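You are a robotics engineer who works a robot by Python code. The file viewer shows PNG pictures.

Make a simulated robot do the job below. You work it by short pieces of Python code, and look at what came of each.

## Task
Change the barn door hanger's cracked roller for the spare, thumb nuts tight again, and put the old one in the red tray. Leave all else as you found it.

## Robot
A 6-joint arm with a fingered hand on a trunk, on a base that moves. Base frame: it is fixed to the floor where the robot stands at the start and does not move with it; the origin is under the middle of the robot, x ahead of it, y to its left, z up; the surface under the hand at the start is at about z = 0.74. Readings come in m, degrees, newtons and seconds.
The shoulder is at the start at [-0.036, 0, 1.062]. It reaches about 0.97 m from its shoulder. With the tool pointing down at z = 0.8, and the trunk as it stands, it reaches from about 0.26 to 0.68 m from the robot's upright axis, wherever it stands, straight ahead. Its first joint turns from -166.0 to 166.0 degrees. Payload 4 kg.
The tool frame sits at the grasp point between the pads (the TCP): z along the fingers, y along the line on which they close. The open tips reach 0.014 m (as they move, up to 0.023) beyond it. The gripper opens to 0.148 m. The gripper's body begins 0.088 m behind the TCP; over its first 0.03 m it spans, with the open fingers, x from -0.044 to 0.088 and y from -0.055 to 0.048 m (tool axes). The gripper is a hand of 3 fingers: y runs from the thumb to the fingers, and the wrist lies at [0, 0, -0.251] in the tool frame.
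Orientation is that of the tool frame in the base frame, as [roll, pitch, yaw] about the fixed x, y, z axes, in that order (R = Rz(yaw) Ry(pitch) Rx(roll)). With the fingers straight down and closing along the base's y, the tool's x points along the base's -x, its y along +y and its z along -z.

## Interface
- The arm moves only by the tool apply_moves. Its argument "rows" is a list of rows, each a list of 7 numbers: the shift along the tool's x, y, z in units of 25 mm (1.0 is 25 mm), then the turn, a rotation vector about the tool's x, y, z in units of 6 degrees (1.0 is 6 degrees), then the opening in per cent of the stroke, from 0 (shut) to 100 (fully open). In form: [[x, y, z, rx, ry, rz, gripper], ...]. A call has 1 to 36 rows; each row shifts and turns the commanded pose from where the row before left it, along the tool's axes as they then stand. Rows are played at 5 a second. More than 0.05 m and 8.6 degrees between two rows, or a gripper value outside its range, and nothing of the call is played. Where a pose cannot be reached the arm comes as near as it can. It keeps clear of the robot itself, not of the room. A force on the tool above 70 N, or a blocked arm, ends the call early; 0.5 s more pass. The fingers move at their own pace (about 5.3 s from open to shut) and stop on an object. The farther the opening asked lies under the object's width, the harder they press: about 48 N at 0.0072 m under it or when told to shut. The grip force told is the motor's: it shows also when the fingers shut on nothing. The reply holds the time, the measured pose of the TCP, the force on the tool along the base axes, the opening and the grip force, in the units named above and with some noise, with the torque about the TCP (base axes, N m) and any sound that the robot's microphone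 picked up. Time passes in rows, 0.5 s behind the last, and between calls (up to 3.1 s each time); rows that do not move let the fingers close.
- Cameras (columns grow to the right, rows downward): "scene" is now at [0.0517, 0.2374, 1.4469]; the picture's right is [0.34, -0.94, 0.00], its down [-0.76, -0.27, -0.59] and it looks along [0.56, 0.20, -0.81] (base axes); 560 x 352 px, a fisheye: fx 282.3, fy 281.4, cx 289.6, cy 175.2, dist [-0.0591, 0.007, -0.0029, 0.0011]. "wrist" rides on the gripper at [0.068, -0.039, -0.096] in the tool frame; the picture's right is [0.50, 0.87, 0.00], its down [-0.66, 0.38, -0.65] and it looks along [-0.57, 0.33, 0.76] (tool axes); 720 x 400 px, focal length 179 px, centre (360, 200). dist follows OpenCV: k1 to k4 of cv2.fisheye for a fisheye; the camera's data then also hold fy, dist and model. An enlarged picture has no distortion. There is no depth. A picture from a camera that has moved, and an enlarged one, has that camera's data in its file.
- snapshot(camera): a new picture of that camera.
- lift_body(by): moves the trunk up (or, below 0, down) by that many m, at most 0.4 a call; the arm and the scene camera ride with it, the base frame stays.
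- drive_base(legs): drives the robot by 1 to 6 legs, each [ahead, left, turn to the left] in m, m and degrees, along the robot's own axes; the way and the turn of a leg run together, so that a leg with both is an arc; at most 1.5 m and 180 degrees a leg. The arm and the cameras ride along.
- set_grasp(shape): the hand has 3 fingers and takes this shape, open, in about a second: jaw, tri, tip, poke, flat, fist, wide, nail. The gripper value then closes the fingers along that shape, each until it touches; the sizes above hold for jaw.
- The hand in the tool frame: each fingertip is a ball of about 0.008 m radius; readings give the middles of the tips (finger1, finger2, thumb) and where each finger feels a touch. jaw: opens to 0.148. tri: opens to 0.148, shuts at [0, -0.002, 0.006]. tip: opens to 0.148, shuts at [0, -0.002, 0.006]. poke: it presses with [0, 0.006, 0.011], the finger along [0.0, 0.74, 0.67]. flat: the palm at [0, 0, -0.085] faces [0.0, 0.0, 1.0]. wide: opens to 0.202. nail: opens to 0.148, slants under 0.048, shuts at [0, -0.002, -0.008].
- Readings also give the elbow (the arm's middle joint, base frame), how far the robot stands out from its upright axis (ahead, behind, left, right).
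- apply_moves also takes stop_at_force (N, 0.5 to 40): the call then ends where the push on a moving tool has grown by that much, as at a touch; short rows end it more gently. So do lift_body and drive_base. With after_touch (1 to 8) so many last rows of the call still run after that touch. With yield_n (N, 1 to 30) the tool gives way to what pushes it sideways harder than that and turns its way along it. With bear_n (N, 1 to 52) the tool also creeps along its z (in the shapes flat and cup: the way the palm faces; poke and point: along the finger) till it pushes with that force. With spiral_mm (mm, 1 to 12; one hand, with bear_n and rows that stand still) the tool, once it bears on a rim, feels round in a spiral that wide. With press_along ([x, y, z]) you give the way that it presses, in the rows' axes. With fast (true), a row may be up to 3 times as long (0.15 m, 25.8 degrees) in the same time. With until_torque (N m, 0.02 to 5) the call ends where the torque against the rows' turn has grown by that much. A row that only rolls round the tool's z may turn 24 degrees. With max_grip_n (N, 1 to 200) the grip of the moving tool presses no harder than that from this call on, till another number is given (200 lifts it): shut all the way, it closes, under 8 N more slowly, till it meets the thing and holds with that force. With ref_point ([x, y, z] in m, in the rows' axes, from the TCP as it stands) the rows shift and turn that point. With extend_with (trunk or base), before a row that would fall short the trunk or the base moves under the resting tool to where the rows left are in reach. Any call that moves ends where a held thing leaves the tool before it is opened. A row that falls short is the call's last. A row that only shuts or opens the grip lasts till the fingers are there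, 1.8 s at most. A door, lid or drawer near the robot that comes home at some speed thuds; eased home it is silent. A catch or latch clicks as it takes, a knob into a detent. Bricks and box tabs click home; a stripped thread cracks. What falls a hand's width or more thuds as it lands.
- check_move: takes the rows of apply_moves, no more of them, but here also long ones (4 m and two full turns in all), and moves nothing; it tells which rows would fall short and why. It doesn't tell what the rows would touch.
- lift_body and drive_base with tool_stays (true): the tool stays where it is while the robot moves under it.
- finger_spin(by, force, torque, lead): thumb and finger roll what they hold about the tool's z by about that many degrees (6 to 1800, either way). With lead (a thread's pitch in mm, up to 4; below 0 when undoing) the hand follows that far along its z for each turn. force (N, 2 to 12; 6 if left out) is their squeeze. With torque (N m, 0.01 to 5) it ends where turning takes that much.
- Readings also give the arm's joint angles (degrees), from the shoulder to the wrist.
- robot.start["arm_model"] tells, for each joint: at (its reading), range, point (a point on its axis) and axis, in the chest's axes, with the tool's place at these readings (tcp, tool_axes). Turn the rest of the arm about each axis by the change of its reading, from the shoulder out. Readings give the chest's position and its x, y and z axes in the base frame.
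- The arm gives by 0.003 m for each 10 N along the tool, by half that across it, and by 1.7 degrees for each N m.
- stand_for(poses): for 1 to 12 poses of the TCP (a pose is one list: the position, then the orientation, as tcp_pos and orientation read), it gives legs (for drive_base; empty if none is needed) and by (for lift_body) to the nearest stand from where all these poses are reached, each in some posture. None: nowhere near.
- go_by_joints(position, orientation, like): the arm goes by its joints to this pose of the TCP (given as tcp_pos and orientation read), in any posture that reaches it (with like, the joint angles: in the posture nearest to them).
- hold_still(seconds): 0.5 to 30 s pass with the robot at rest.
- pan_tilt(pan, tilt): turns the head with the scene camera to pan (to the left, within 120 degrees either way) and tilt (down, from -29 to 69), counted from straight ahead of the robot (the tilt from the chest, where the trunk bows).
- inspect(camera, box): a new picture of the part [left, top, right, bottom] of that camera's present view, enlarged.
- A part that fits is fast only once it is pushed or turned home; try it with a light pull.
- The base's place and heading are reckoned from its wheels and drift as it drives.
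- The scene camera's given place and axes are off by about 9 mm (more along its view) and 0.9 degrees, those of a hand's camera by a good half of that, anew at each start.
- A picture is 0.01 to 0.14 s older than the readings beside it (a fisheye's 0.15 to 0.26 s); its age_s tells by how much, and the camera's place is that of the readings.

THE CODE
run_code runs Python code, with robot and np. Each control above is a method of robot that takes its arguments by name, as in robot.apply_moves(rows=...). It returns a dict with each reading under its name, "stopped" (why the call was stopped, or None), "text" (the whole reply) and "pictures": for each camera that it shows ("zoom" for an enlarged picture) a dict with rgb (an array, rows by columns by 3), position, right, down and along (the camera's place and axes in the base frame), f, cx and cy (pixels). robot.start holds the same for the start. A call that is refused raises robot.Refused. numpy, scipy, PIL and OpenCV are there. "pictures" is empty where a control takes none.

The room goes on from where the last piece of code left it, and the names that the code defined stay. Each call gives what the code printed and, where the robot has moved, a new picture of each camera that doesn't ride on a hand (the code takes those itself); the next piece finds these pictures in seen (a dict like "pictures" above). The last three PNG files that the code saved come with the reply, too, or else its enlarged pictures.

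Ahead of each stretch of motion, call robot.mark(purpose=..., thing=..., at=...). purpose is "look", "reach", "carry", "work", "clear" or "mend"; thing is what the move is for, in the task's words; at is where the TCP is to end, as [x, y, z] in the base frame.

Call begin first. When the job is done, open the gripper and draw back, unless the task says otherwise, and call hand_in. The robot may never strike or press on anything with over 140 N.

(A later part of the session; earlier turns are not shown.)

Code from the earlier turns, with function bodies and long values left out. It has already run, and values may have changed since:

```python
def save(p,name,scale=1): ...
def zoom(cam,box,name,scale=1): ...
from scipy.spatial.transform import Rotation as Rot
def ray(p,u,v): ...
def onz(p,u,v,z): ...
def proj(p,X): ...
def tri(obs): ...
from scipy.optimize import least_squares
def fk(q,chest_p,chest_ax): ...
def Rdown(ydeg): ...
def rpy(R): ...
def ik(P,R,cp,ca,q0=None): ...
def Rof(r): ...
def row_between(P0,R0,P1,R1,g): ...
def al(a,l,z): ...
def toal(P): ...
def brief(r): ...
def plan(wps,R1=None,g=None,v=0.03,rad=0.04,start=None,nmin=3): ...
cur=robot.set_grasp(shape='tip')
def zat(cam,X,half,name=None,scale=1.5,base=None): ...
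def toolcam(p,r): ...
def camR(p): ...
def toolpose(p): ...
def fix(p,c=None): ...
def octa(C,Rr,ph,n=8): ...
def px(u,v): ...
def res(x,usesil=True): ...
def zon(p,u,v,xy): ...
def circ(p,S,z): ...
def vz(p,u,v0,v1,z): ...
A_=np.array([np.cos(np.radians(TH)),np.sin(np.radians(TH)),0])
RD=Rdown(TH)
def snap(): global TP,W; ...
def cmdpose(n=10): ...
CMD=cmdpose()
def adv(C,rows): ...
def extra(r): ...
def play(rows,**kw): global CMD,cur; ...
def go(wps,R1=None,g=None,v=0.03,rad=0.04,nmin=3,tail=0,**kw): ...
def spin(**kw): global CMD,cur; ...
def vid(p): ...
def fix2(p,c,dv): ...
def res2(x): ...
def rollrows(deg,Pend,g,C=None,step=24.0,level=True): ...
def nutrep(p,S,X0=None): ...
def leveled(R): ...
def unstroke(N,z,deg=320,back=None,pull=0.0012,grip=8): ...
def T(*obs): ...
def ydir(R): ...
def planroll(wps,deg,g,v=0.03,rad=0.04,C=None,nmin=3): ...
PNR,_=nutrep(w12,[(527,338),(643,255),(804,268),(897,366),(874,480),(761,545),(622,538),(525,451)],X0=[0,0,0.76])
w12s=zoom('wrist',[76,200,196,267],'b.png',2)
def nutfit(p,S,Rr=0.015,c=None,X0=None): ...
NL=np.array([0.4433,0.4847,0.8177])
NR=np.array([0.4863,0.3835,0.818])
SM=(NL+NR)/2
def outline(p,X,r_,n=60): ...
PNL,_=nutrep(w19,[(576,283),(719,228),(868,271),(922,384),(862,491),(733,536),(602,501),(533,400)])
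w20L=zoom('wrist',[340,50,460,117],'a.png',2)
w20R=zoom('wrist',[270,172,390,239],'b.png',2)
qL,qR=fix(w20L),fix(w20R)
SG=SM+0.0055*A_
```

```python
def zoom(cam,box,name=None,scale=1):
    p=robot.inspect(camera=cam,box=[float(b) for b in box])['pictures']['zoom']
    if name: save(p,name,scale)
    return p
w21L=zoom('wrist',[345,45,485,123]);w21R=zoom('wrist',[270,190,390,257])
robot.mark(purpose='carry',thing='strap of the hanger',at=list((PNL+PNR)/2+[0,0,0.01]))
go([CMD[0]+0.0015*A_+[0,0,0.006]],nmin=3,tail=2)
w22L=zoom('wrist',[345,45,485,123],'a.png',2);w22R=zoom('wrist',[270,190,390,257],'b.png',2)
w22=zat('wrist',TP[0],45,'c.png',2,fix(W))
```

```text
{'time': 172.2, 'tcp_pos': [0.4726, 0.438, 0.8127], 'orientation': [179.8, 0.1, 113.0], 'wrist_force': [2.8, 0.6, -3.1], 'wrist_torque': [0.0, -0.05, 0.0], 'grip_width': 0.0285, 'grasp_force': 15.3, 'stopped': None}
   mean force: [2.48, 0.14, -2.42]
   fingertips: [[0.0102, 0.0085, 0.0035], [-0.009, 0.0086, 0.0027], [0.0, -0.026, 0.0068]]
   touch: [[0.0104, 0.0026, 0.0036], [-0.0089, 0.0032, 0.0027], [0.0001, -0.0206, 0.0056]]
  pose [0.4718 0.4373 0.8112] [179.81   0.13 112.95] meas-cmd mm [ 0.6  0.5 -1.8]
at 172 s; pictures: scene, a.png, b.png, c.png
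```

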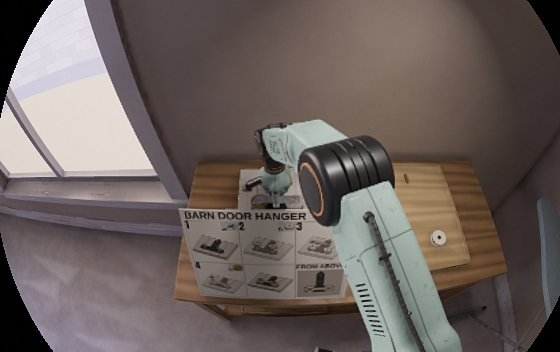

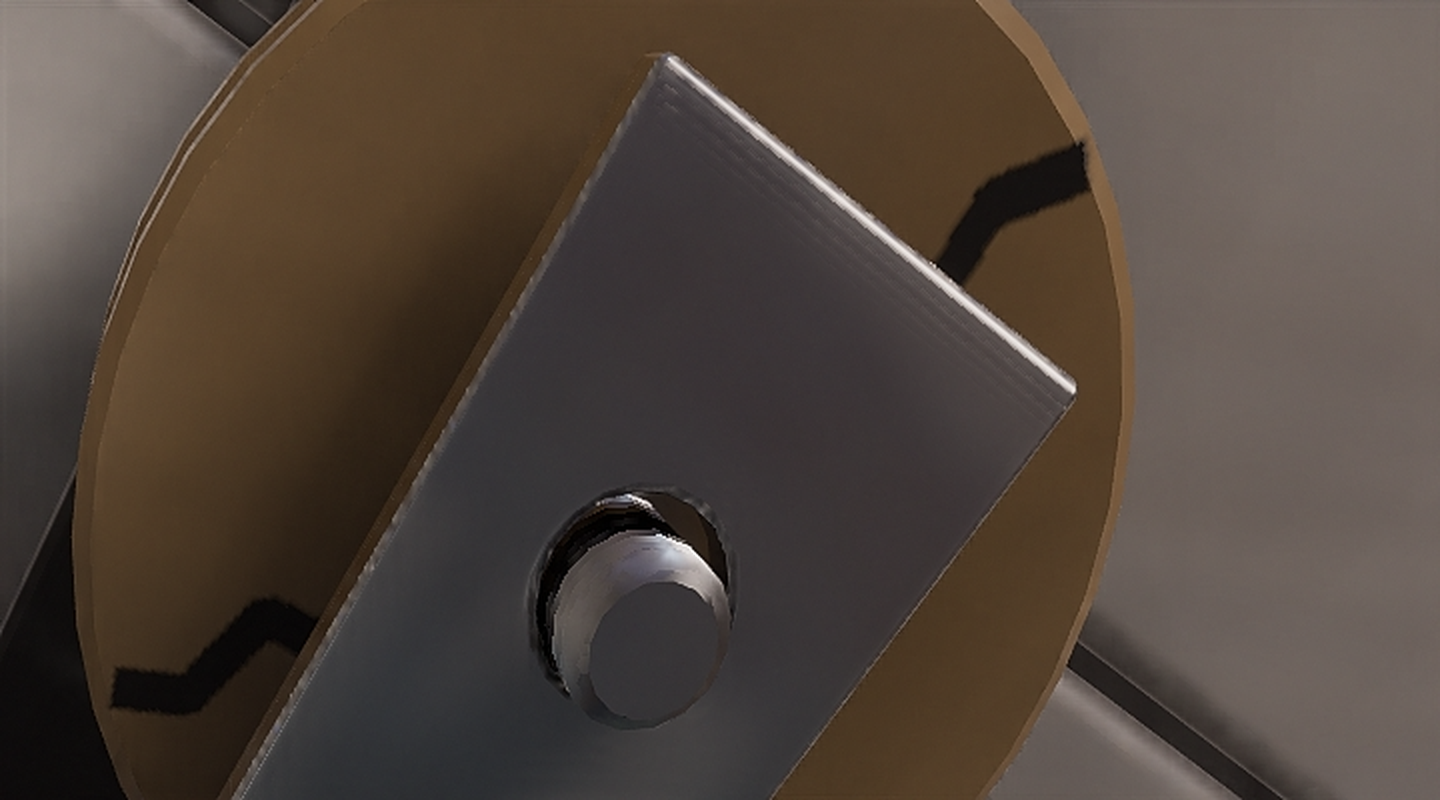

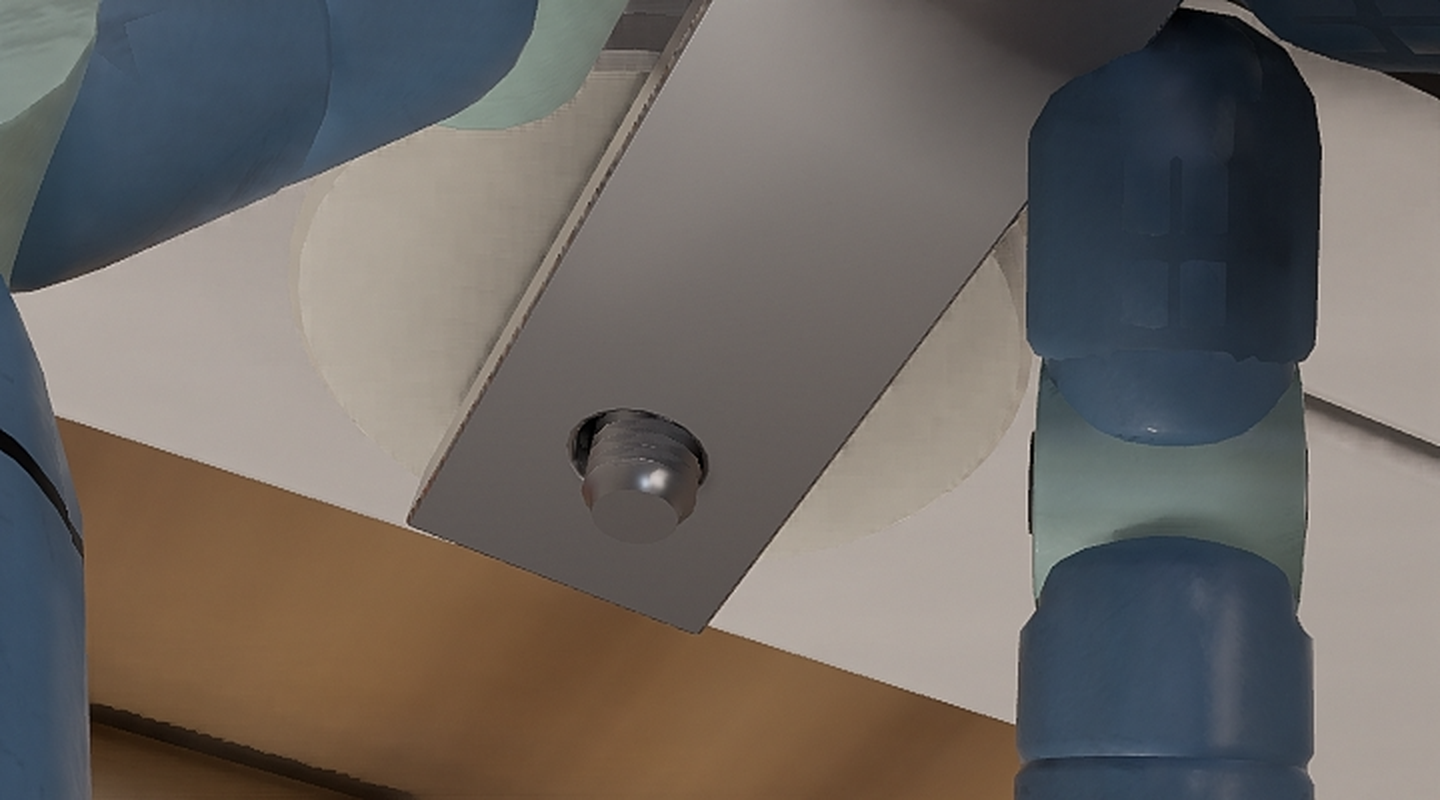

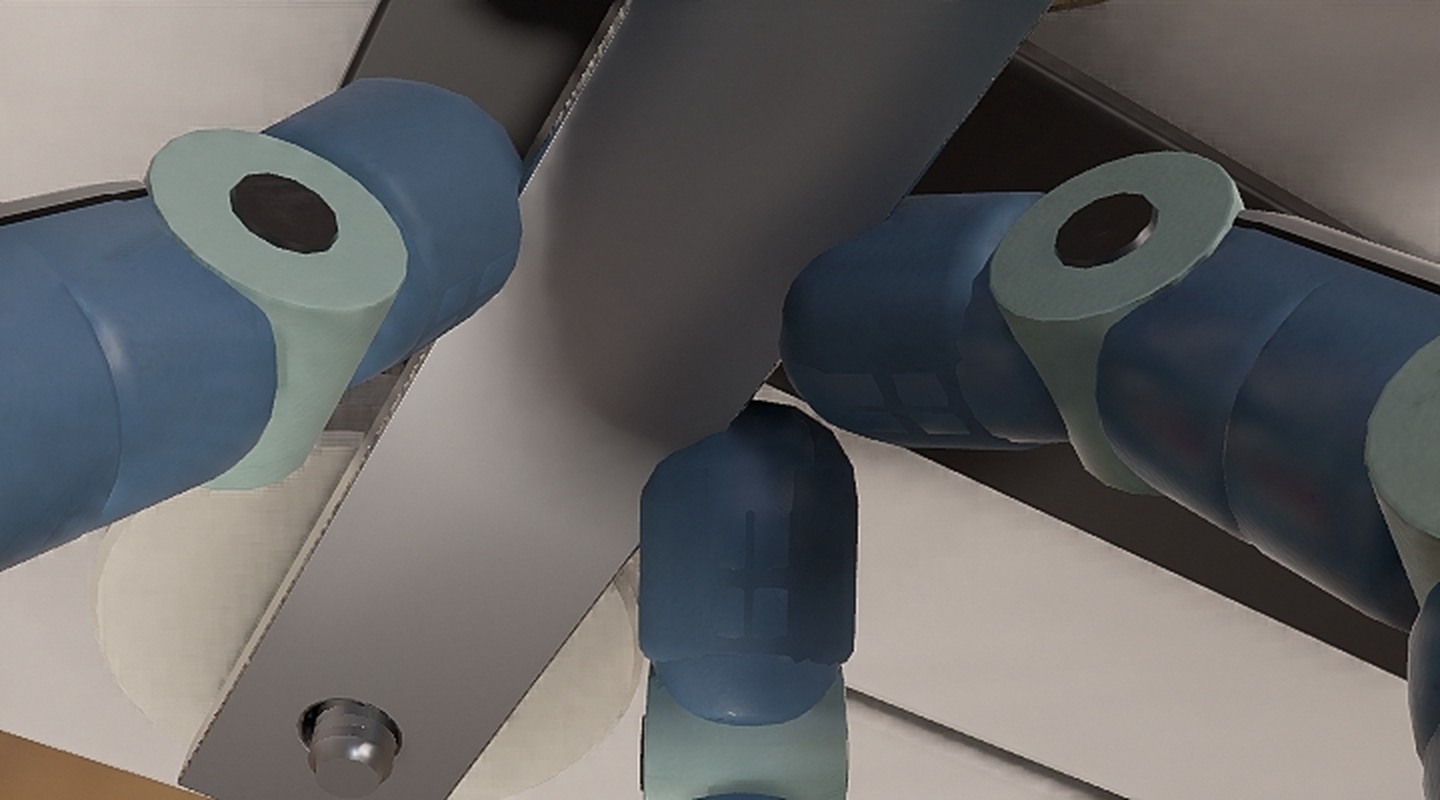

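```python
go([CMD[0]+0.0025*A_+[0,0,0.005],CMD[0]+0.003*A_+[0,0,0.016]],nmin=5,tail=2)
w23f=W
w23L=zoom('wrist',[330,40,470,118],'a.png',2);w23R=zoom('wrist',[260,190,380,257],'b.png',2)
w23=zat('wrist',TP[0],45,'c.png',2,fix(W))
```

```text
{'time': 173.7, 'tcp_pos': [0.4745, 0.4388, 0.8289], 'orientation': [179.8, 0.1, 113.0], 'wrist_force': [-0.5, -0.4, -1.3], 'wrist_torque': [0.02, 0.01, 0.01], 'grip_width': 0.0298, 'grasp_force': 15.2, 'stopped': None}
   mean force: [0.27, -0.2, -1.22]
   fingertips: [[0.0098, 0.007, 0.0033], [-0.009, 0.0086, 0.0027], [-0.0006, -0.0268, 0.0059]]
   touch: [[0.0108, 0.0025, 0.0028], [-0.008, 0.0017, 0.0027], [0.0, -0.0223, 0.0046]]
  pose [0.473  0.4395 0.8278] [179.74   0.1  112.88] meas-cmd mm [-1.   1.5 -1.2]
at 174 s; pictures: scene, a.png, b.png, c.png
```

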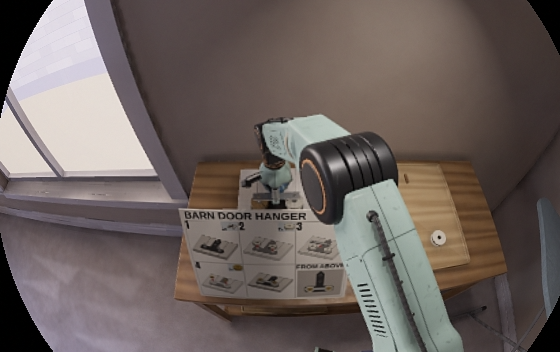

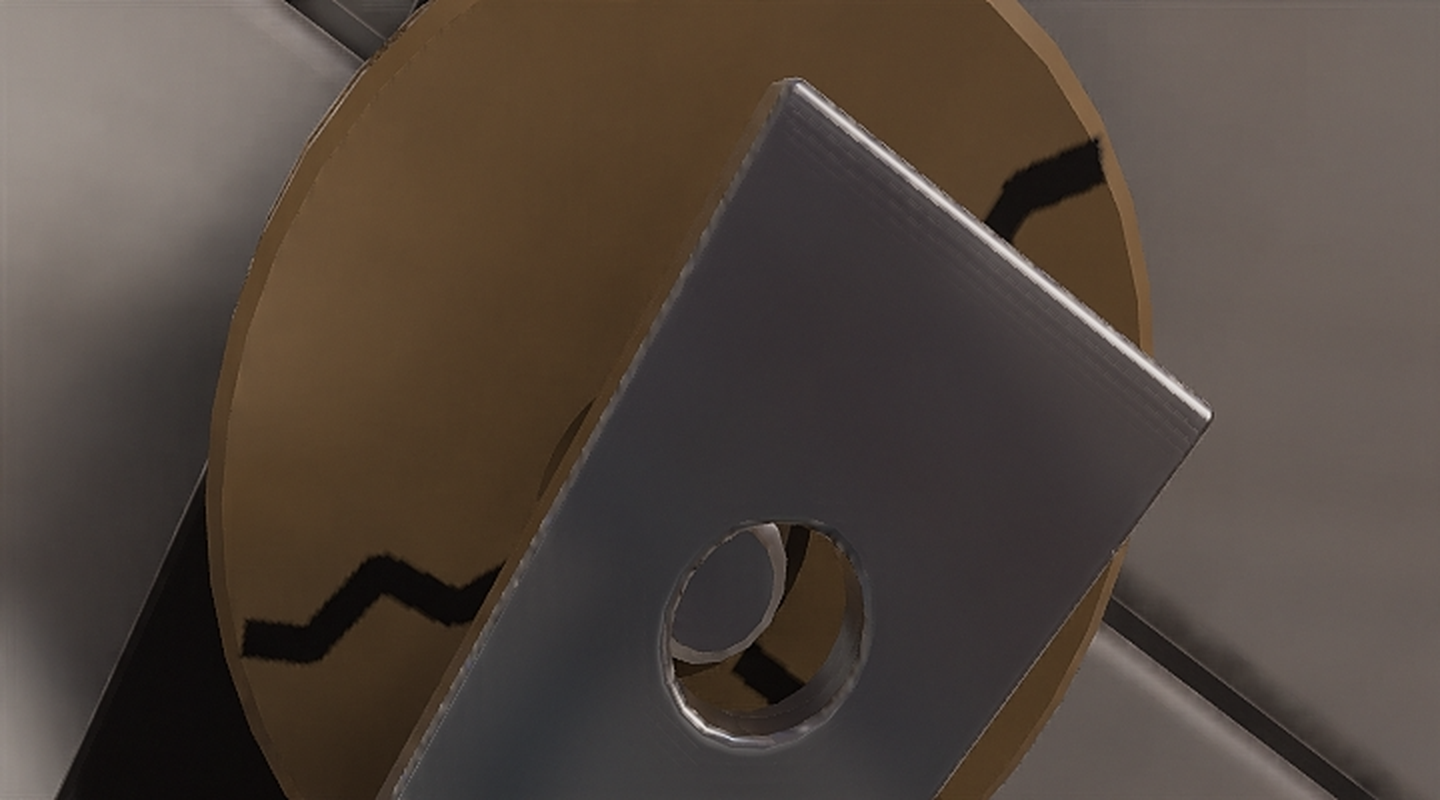

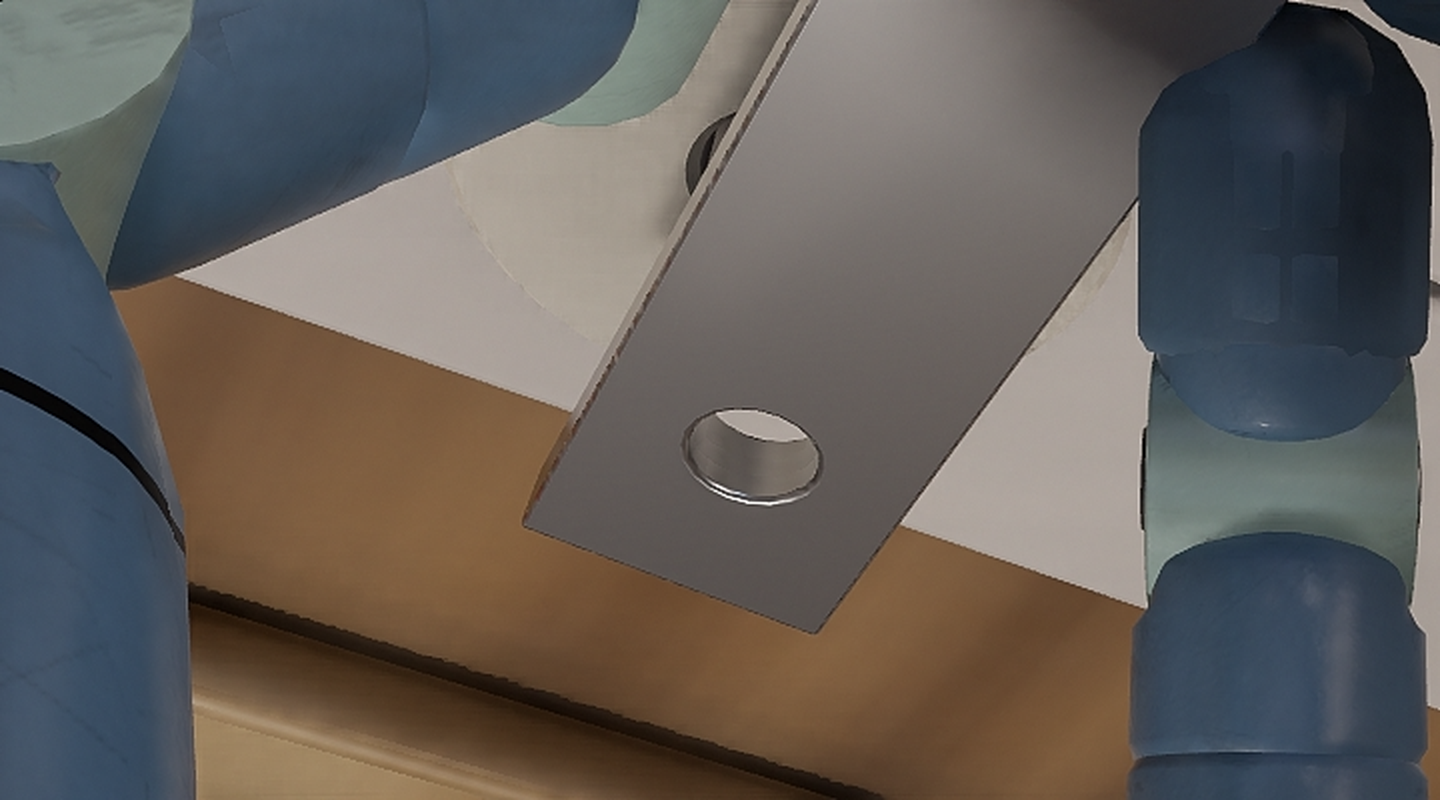

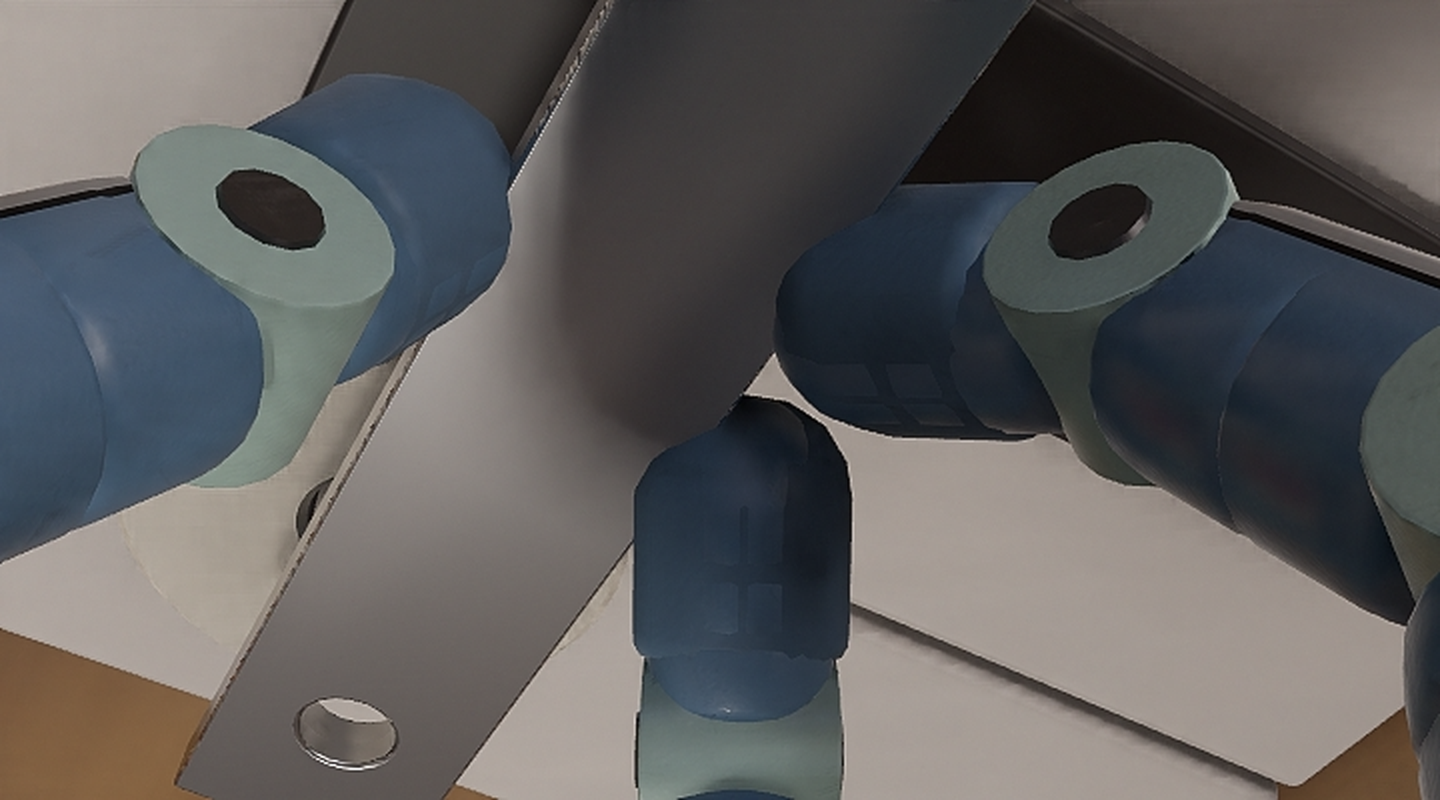

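```python
def strapfit(obs):
    """obs: corners Lnear, Lfar, Rfar, Rnear as (pic,u,v); gives the top face's middle and axes (x along the strap to the left)"""
    P,R=toolpose(obs[0][0]);M=np.array([[0.072,-0.0119,0],[0.072,0.0119,0],[-0.072,0.0119,0],[-0.072,-0.0119,0]])
    def f(y):
        Rs=Rot.from_rotvec(y[3:]).as_matrix()
        return np.r_[np.concatenate([proj(fix(p),P+R@(y[:3]+Rs@m))-np.array([u,v])/2 for (p,u,v),m in zip(obs,M)]),y[3]/0.1]
    s=least_squares(f,[0,-0.01,0.003,0,0,0],x_scale='jac');Rs=Rot.from_rotvec(s.x[3:]).as_matrix()
    H=[s.x[:3]+Rs@np.array([k*0.055,0,0]) for k in(1,-1)]
    print('strap in tool',s.x[:3],'rot',np.degrees(s.x[3:]).round(2),'fit',np.abs(s.fun).max().round(1),'holes world',[P+R@h for h in H]);return s.x[:3],Rs
strapfit([(w20L,727,58),(w20L,1097,358),(w20R,755,572),(w20R,500,475)])
ts,Rs=strapfit([(w23L,797,74),(w23L,1218,413),(w23R,818,635),(w23R,521,525)])
PM=(PNL+PNR)/2;print(PNL,PNR,PM)
Pt=PM-RD@ts;Pt[2]=0
go([CMD[0]+[0,0,0.025],Pt+[0,0,0.85],Pt+[0,0,0.778]],RD,v=0.018,rad=0.05)
w24f=W;save(W,'a.png',2)
w24L=zoom('wrist',[330,40,470,118],'b.png',2);w24R=zoom('wrist',[260,190,380,257],'c.png',2)
```

```text
strap in tool [-0.0014 -0.0066  0.0346] rot [ 0.09 -0.19  0.65] fit 0.5 holes world [array([0.4425, 0.4859, 0.803 ]), array([0.484 , 0.384 , 0.8035])]
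strap in tool [ 0.0006 -0.0093  0.0038] rot [-2.89 -0.23 -0.29] fit 0.5 holes world [array([0.4426, 0.487 , 0.8236]), array([0.4859, 0.3858, 0.8243])]
[0.5663 0.1709 0.7574] [0.6102 0.0702 0.7593] [0.5883 0.1206 0.7584]
{'time': 178.6, 'tcp_pos': [0.5973, 0.1253, 0.779], 'orientation': [179.8, 0.0, 113.0], 'wrist_force': [-0.2, -0.8, -2.4], 'wrist_torque': [-0.02, -0.03, -0.01], 'grip_width': 0.0298, 'grasp_force': 15.0, 'stopped': None}
   fingertips: [[0.0098, 0.007, 0.0033], [-0.009, 0.0086, 0.0027], [-0.0006, -0.0268, 0.0059]]
   touch: [[0.0098, 0.0021, 0.0034], [-0.0091, 0.0018, 0.0028], [-0.0008, -0.0214, 0.0046]]
  pose [0.5968 0.1238 0.7778] [179.85   0.09 112.85] meas-cmd mm [-0.3  0.1 -0.2]
at 179 s; pictures: scene, a.png, b.png, c.png
```

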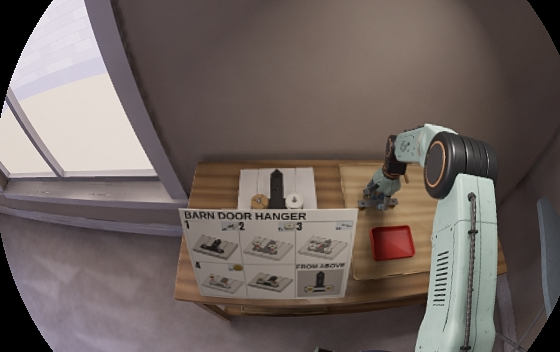

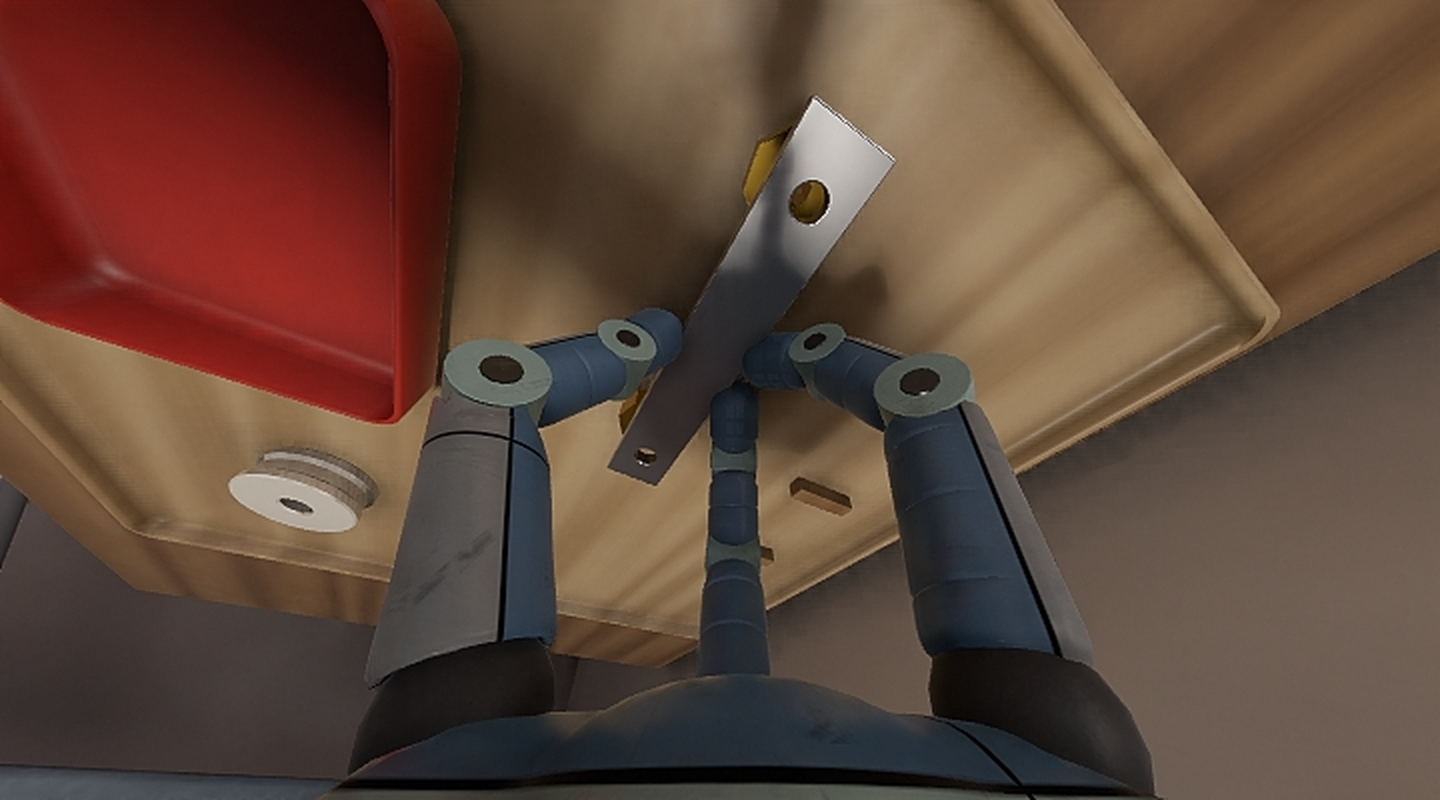

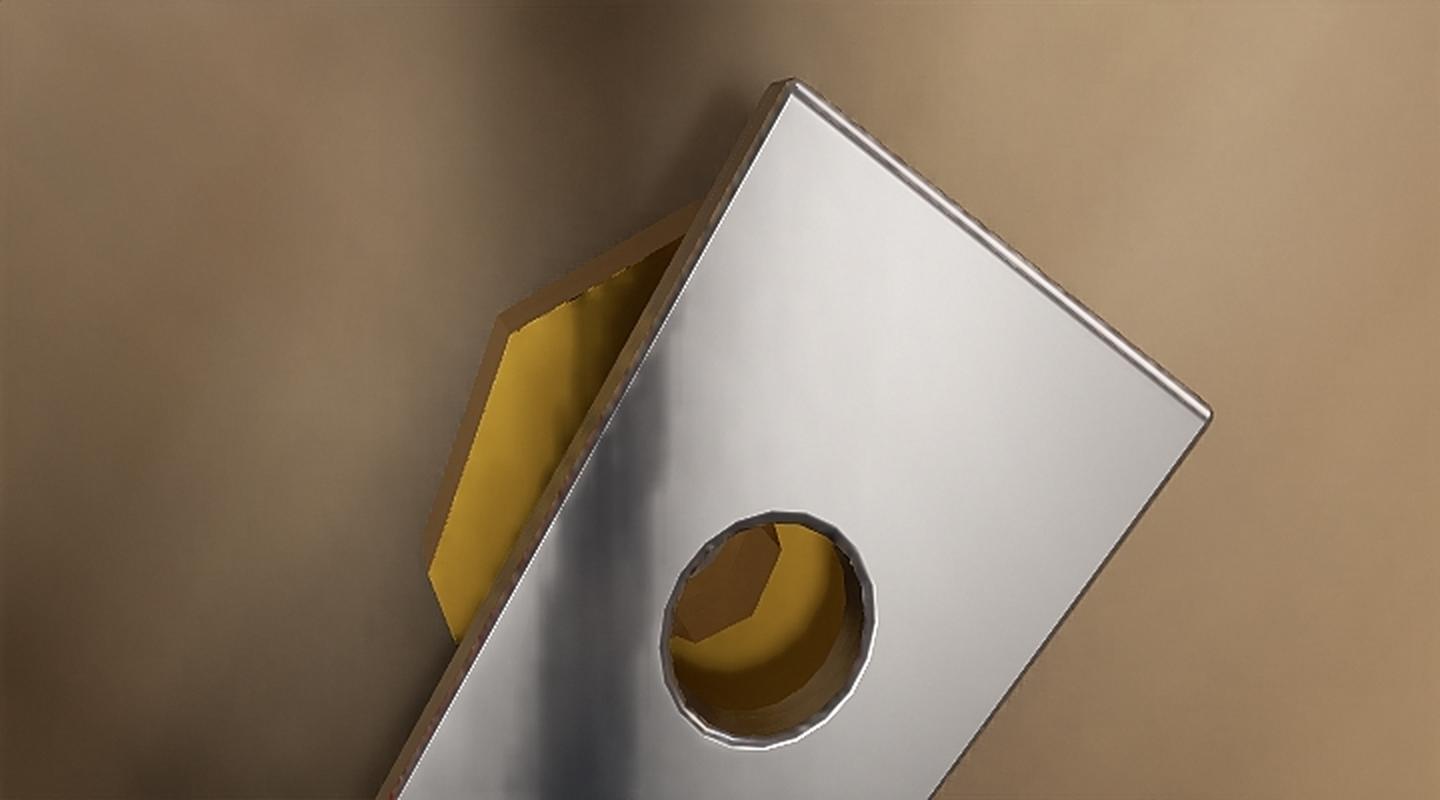

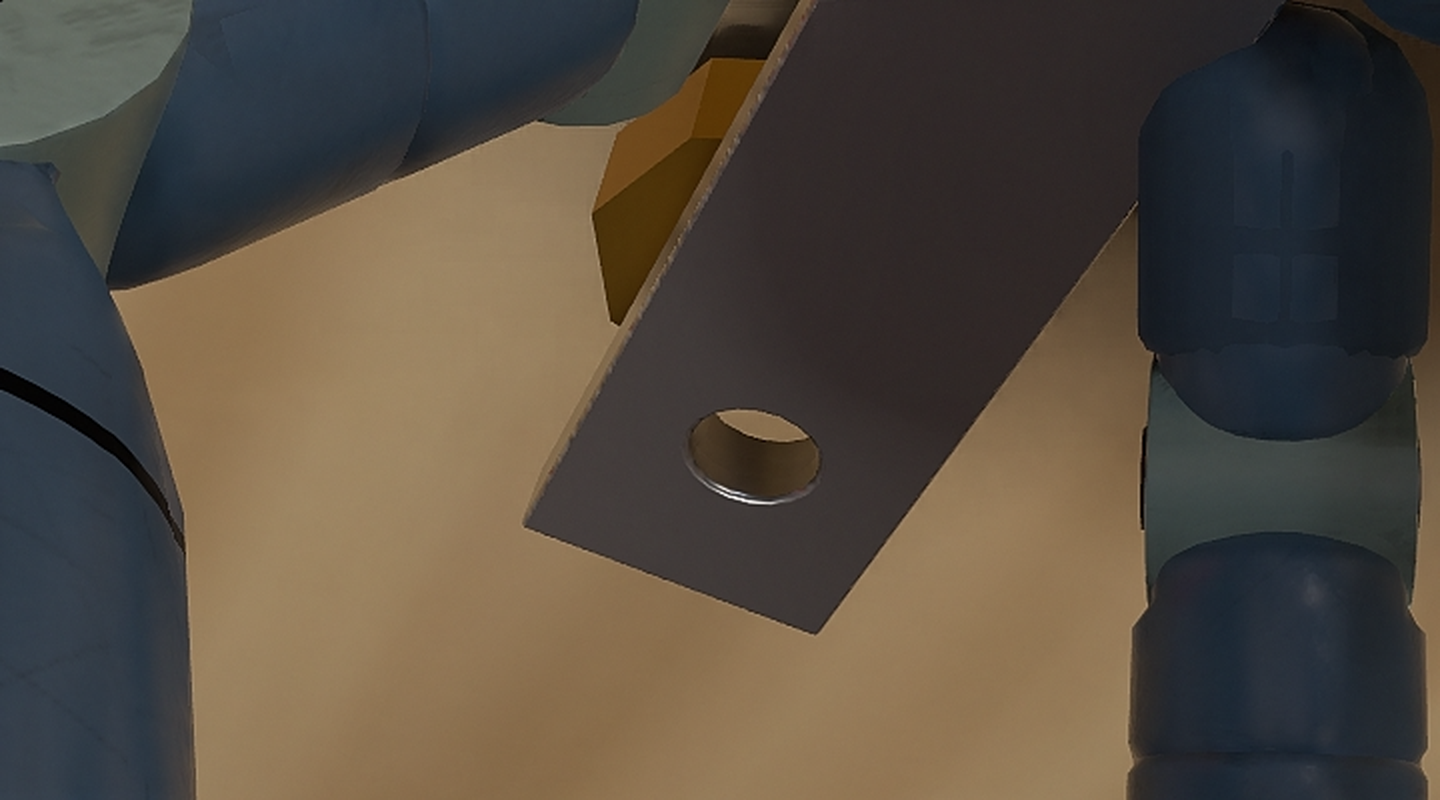

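```python
go([Pt+[0,0,0.760]],v=0.002,stop_at_force=2.0)
print(CMD[0])
assert cur['stopped'] and CMD[0][2]<0.772
STRAP_PARK=CMD[0].copy()
robot.mark(purpose='clear',thing='strap of the hanger',at=list(CMD[0]))
play([[0,0,0,0,0,0,35]])
w25L=zoom('wrist',[330,40,470,118],'b.png',2);w25R=zoom('wrist',[260,190,380,257],'c.png',2)
w25s=zoom('wrist',[90,210,210,277])
robot.mark(purpose='reach',thing='cracked roller',at=[NL[0],NL[1],0.793])
rows=plan([Pt+[0,0,0.86],[NL[0],NL[1],0.87],[NL[0],NL[1],0.835]],RD,52,v=0.028,rad=0.05,start=CMD)
for k in range(len(rows)):
    if adv(CMD,rows[:k])[0][2]<0.79: rows[k][6]=35
play(rows)
w26f=W;w26=zat('wrist',[NL[0],NL[1],0.795],55,'a.png',2,fix(W))
```

```text
{'time': 180.6, 'tcp_pos': [0.5989, 0.1239, 0.7676], 'orientation': [179.8, 0.0, 113.0], 'wrist_force': [0.3, 0.8, -0.5], 'wrist_torque': [-0.02, -0.01, 0.0], 'grip_width': 0.0299, 'grasp_force': 15.0, 'stopped': "stopped in row 7: the force on the tool changed by as much as was asked; the commanded pose now lies on the row's line, as far along as the tool got"}
   fingertips: [[0.0098, 0.007, 0.0033], [-0.009, 0.0086, 0.0027], [0.0004, -0.0266, 0.0056]]
   touch: [[0.0103, 0.0031, 0.0028], [-0.009, 0.0018, 0.0027], [0.0001, -0.0218, 0.0045]]
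   stopped in row 7: the force on the tool changed by as much as was asked; the commanded pose now lies on the row's line, as far along as the tool got
cmd [0.5972 0.1236 0.7682] [179.95  -0.04 112.9 ] tips [ 0.01    0.0071  0.0031 -0.0091  0.0081  0.0028 -0.     -0.0258  0.006 ] rms 0.00026
  pose [0.598  0.1227 0.7673] [179.8   -0.04 112.86] meas-cmd mm [ 0.8 -0.9 -1. ]
[0.5972 0.1236 0.7682]
{'time': 181.8, 'tcp_pos': [0.5989, 0.1239, 0.7675], 'orientation': [179.8, 0.0, 113.0], 'wrist_force': [0.1, 0.2, 0.3], 'wrist_torque': [0.01, -0.03, -0.02], 'grip_width': 0.0526, 'grasp_force': 0.1, 'stopped': None}
   mean force: [-0.29, -0.31, -0.07]
   fingertips: [[0.0288, 0.0163, 0.0051], [-0.0293, 0.0171, 0.0053], [0.0, -0.0333, 0.0063]]
  pose [0.5981 0.1228 0.7673] [179.78  -0.04 112.86] meas-cmd mm [ 0.8 -0.8 -0.9]
{'time': 185.9, 'tcp_pos': [0.4433, 0.4854, 0.8371], 'orientation': [179.8, 0.0, 113.0], 'wrist_force': [-0.3, 0.0, -0.6], 'wrist_torque': [0.02, 0.01, 0.0], 'grip_width': 0.0764, 'grasp_force': 0.0, 'stopped': None}
   fingertips: [[0.0403, 0.0224, 0.005], [-0.0396, 0.0227, 0.0054], [0.0, -0.0461, 0.0058]]
  pose [0.4432 0.4854 0.8356] [179.83   0.1  112.89] meas-cmd mm [-0.1  0.7  0.6]
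at 186 s; pictures: scene, b.png, c.png, a.png
```

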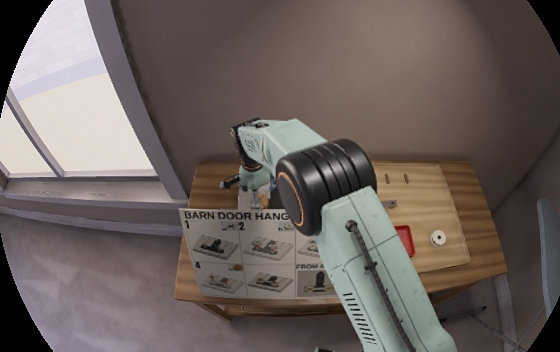

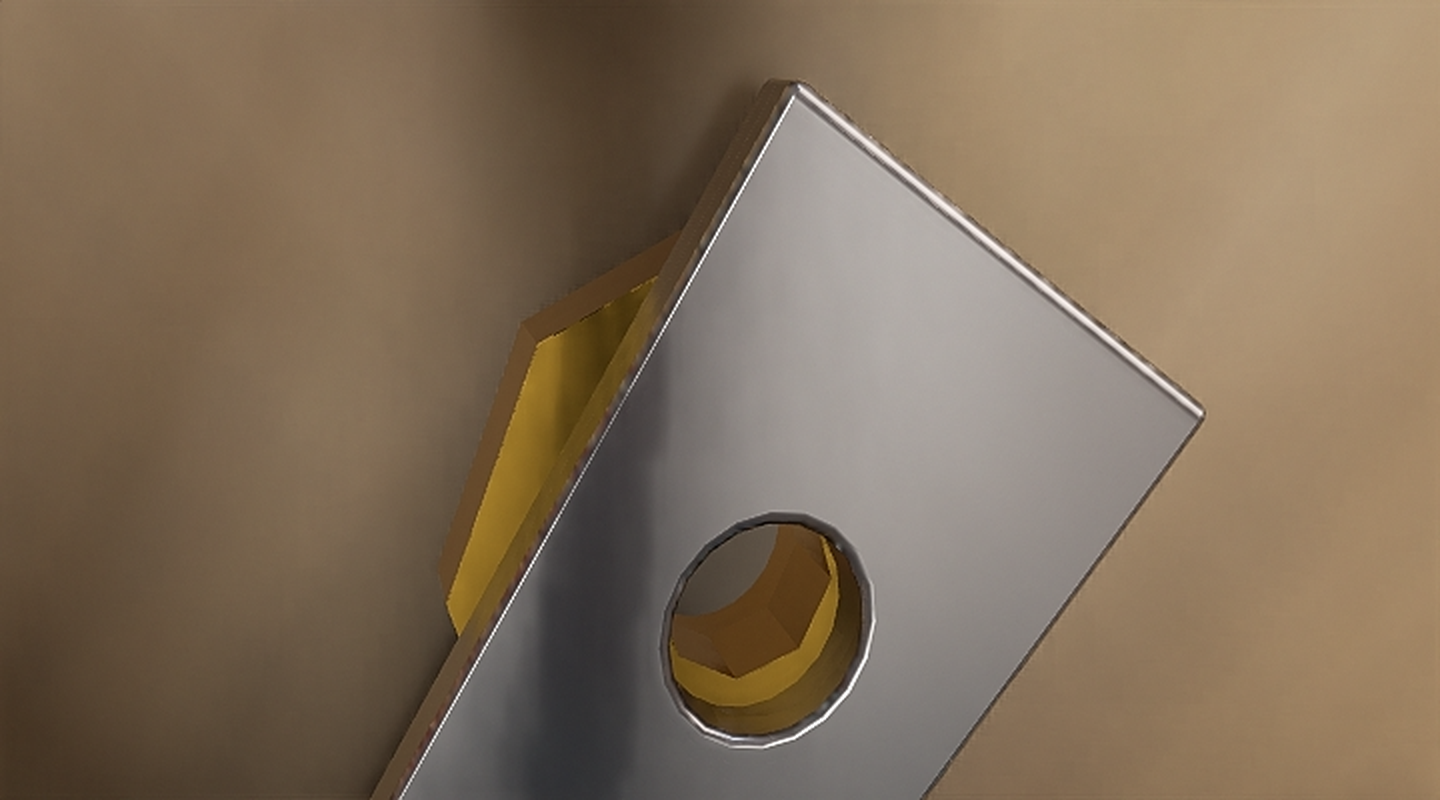

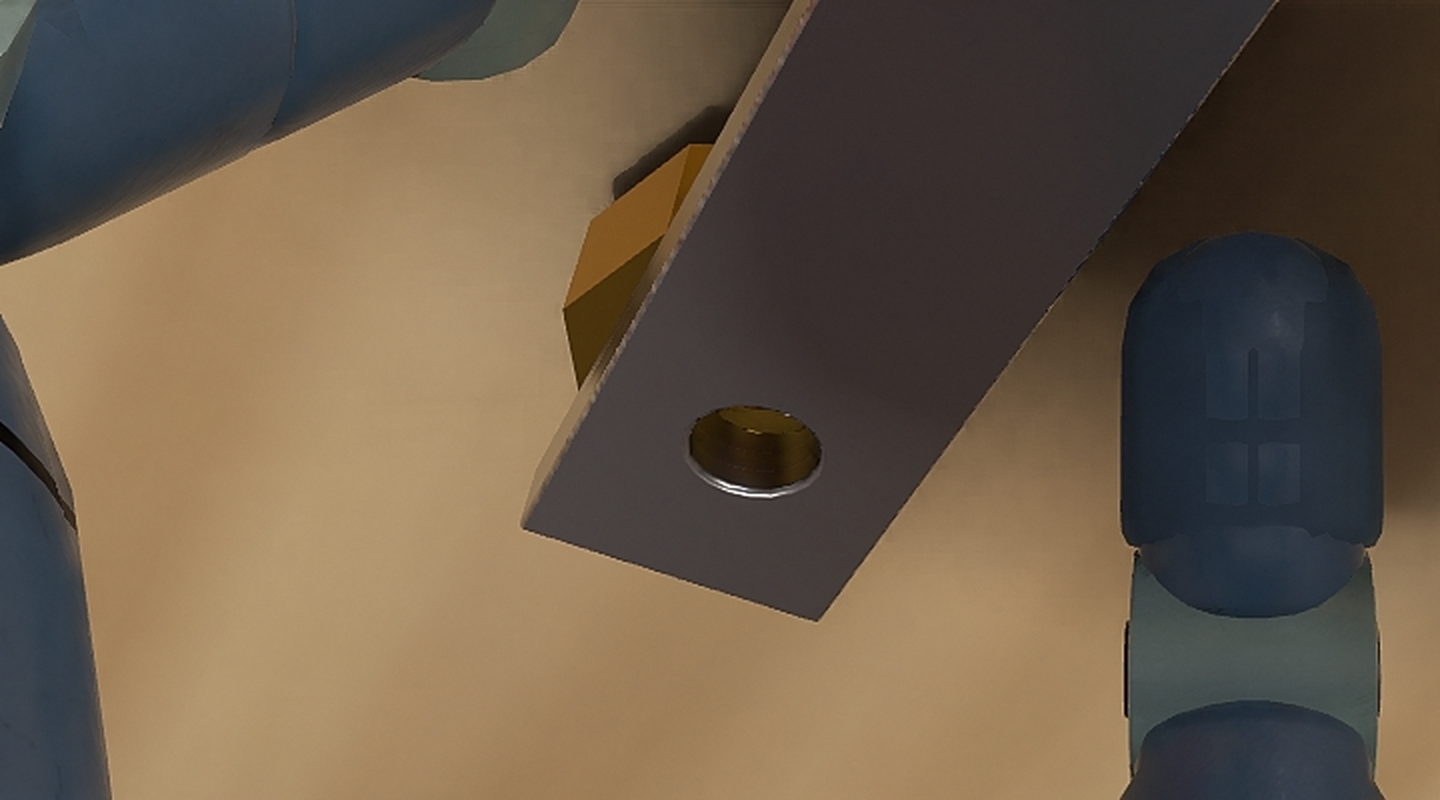

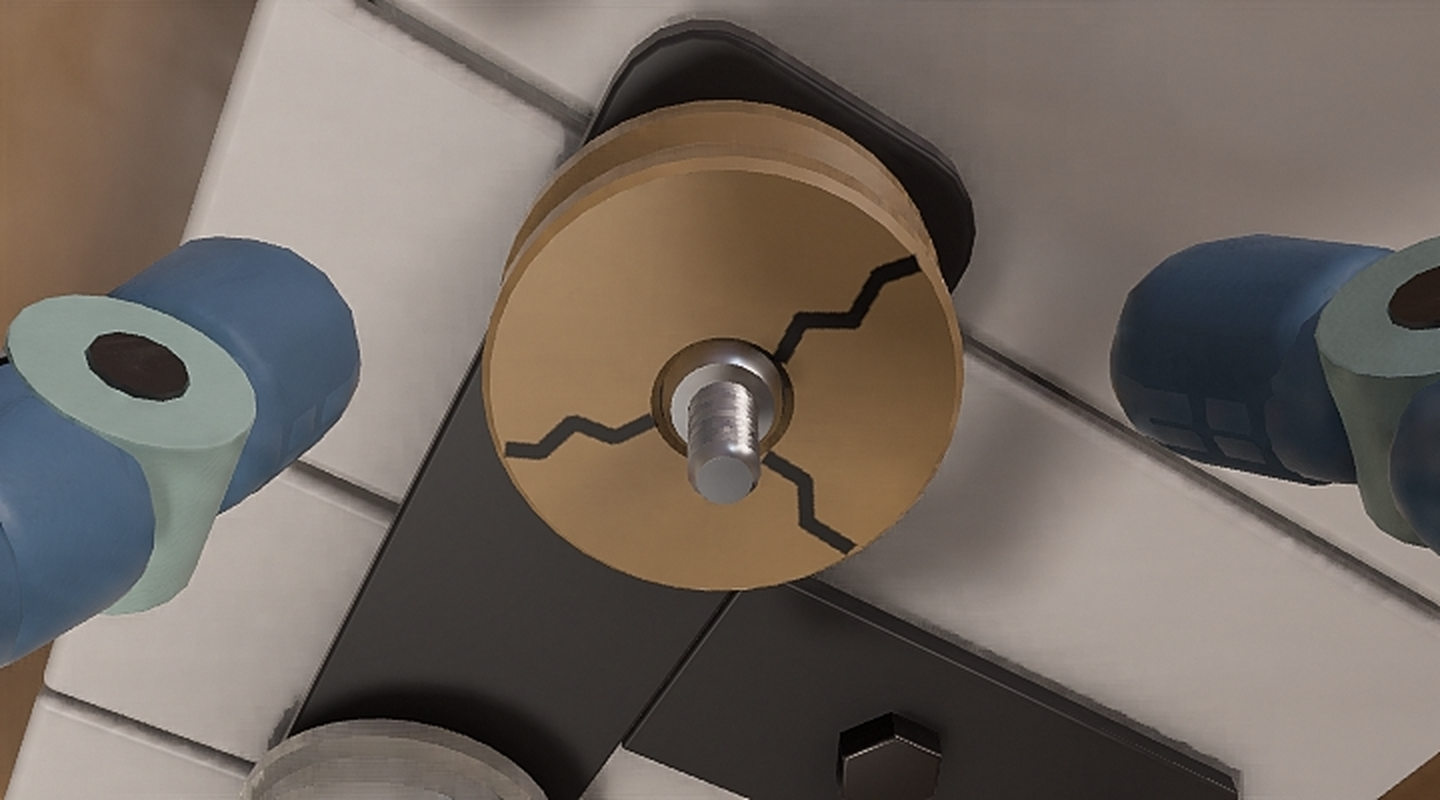

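```python
q=fix(w26)
St=onz(q,724/2,480/2,0.8132);print('stud top',St)
top=[(489,380),(505,300),(560,222),(640,180),(720,169),(800,180),(880,224),(935,295),(954,380),(940,470),(505,465)]
for z in (0.792,0.794,0.796): print(circ(q,top,z),circ(q,[(651,400),(670,358),(722,338),(775,358),(794,402),(778,443),(670,445)],z))
for z in (0.774,0.776,0.778): print('low rim',z,np.linalg.norm(onz(q,725/2,100/2,z)[:2]-St[:2]))
qs=fix(w12s)
rim=[(147,370),(180,318),(250,292),(340,288),(500,308),(700,358),(900,440),(1050,530),(1125,610),(1140,665),(1100,715),(1020,740),(900,741),(700,705),(500,640),(300,535),(180,440)]
for z in (0.758,0.761,0.764): print('spare',circ(qs,rim,z),circ(qs,[(550,497),(570,483),(650,492),(740,525),(800,565),(805,585),(770,597),(690,587),(600,548)],z)[1])
C=circ(qs,rim,0.7625)[0]
for z in (0.743,0.745,0.747): print('spare low rim',z,np.linalg.norm(onz(qs,900/2,152/2,z)[:2]-C[:2]))
d=qs['position']-C;d[2]=0;d/=np.linalg.norm(d)
for dz in np.arange(0,0.02,0.002): print(round(dz,3),(proj(qs,C+0.028*d-[0,0,dz])*2).round(0))
```

```text
stud top [0.443  0.4852 0.8132]
(array([0.4453, 0.4834, 0.792 ]), np.float64(0.02802), np.float64(0.00032)) (array([0.4453, 0.4836, 0.792 ]), np.float64(0.00857), np.float64(6e-05))
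(array([0.4444, 0.484 , 0.794 ]), np.float64(0.02762), np.float64(0.00032)) (array([0.4444, 0.4843, 0.794 ]), np.float64(0.00844), np.float64(6e-05))
(array([0.4435, 0.4847, 0.796 ]), np.float64(0.02722), np.float64(0.00031)) (array([0.4435, 0.4849, 0.796 ]), np.float64(0.00832), np.float64(6e-05))
low rim 0.774 0.026468699178821425
low rim 0.776 0.027080618583083207
low rim 0.778 0.027692581493181437
spare (array([ 0.5316, -0.1413,  0.758 ]), np.float64(0.03004), np.float64(0.00027)) 0.00755
spare (array([ 0.5321, -0.1334,  0.761 ]), np.float64(0.02912), np.float64(0.00027)) 0.00732
spare (array([ 0.5326, -0.1256,  0.764 ]), np.float64(0.0282), np.float64(0.00026)) 0.00709
spare low rim 0.743 0.02705131181371384
spare low rim 0.745 0.030684300529631656
spare low rim 0.747 0.034376456605055145
0.0 [829. 414.]
0.002 [854. 391.]
0.004 [880. 369.]
0.006 [904. 347.]
0.008 [928. 326.]
0.01 [952. 305.]
0.012 [976. 285.]
0.014 [998. 264.]
0.016 [1021.  245.]
0.018 [1043.  225.]
at 186 s; pictures: none, as the robot has not moved
```

```python
AX=np.array([0.4431,0.4850,0])
go([AX+[0,0,0.7932]],RD,g=48,v=0.008)
play([[0,0,0,0,0,0,0]]*3,max_grip_n=10)
w27=zat('wrist',TP[0],55,'a.png',2,fix(W));ROLL_CMD=CMD[0].copy()
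RT=al(0.452,-0.14,0)
robot.mark(purpose='carry',thing='cracked roller',at=list(RT+[0,0,0.765]))
go([AX+[0,0,0.836]],v=0.005,stop_at_force=8)
w28=zat('wrist',TP[0],55,'b.png',2,fix(W))
```

```text
{'time': 187.5, 'tcp_pos': [0.4447, 0.4843, 0.794], 'orientation': [179.8, 0.0, 113.0], 'wrist_force': [0.0, 0.4, -0.2], 'wrist_torque': [-0.01, 0.03, -0.01], 'grip_width': 0.0711, 'grasp_force': 0.1, 'stopped': None}
   fingertips: [[0.0383, 0.0213, 0.006], [-0.0364, 0.021, 0.0059], [-0.0003, -0.0432, 0.006]]
  pose [0.4455 0.4846 0.7939] [179.81   0.03 112.94] meas-cmd mm [ 2.4 -0.4  0.7]
{'time': 189.3, 'tcp_pos': [0.4444, 0.4844, 0.7938], 'orientation': [179.8, 0.0, 113.0], 'wrist_force': [-0.1, 0.4, -0.1], 'wrist_torque': [0.01, 0.02, -0.03], 'grip_width': 0.0524, 'grasp_force': 10.0, 'stopped': None}
   mean force: [-0.25, 0.12, -0.01]
   fingertips: [[0.0276, 0.0175, 0.0049], [-0.0278, 0.0156, 0.0045], [-0.0001, -0.0333, 0.0062]]
   touch: [[0.0238, 0.013, 0.0057], [-0.0249, 0.0131, 0.0053], [-0.0001, -0.0283, 0.0069]]
  pose [0.4452 0.4846 0.7938] [179.81   0.03 112.95] meas-cmd mm [ 2.1 -0.4  0.6]
{'time': 191.8, 'tcp_pos': [0.4443, 0.4849, 0.8367], 'orientation': [179.8, 0.0, 113.0], 'wrist_force': [-0.5, -0.2, -0.2], 'wrist_torque': [0.0, -0.06, -0.01], 'grip_width': 0.052, 'grasp_force': 10.0, 'stopped': None}
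   fingertips: [[0.029, 0.0157, 0.0052], [-0.0278, 0.0156, 0.0045], [-0.0001, -0.0333, 0.0062]]
   touch: [[0.0246, 0.0111, 0.0064], [-0.0228, 0.0121, 0.0049], [0.0003, -0.0295, 0.006]]
cmd [0.4434 0.4852 0.8362] [179.87  -0.03 112.91] tips [ 0.0289  0.016   0.0062 -0.0279  0.0161  0.0051  0.0001 -0.034   0.0061] rms 0.00026
  pose [0.4428 0.4852 0.8356] [179.76  -0.01 112.89] meas-cmd mm [-0.6 -0.  -0.6]
at 192 s; pictures: scene, a.png, b.png
```

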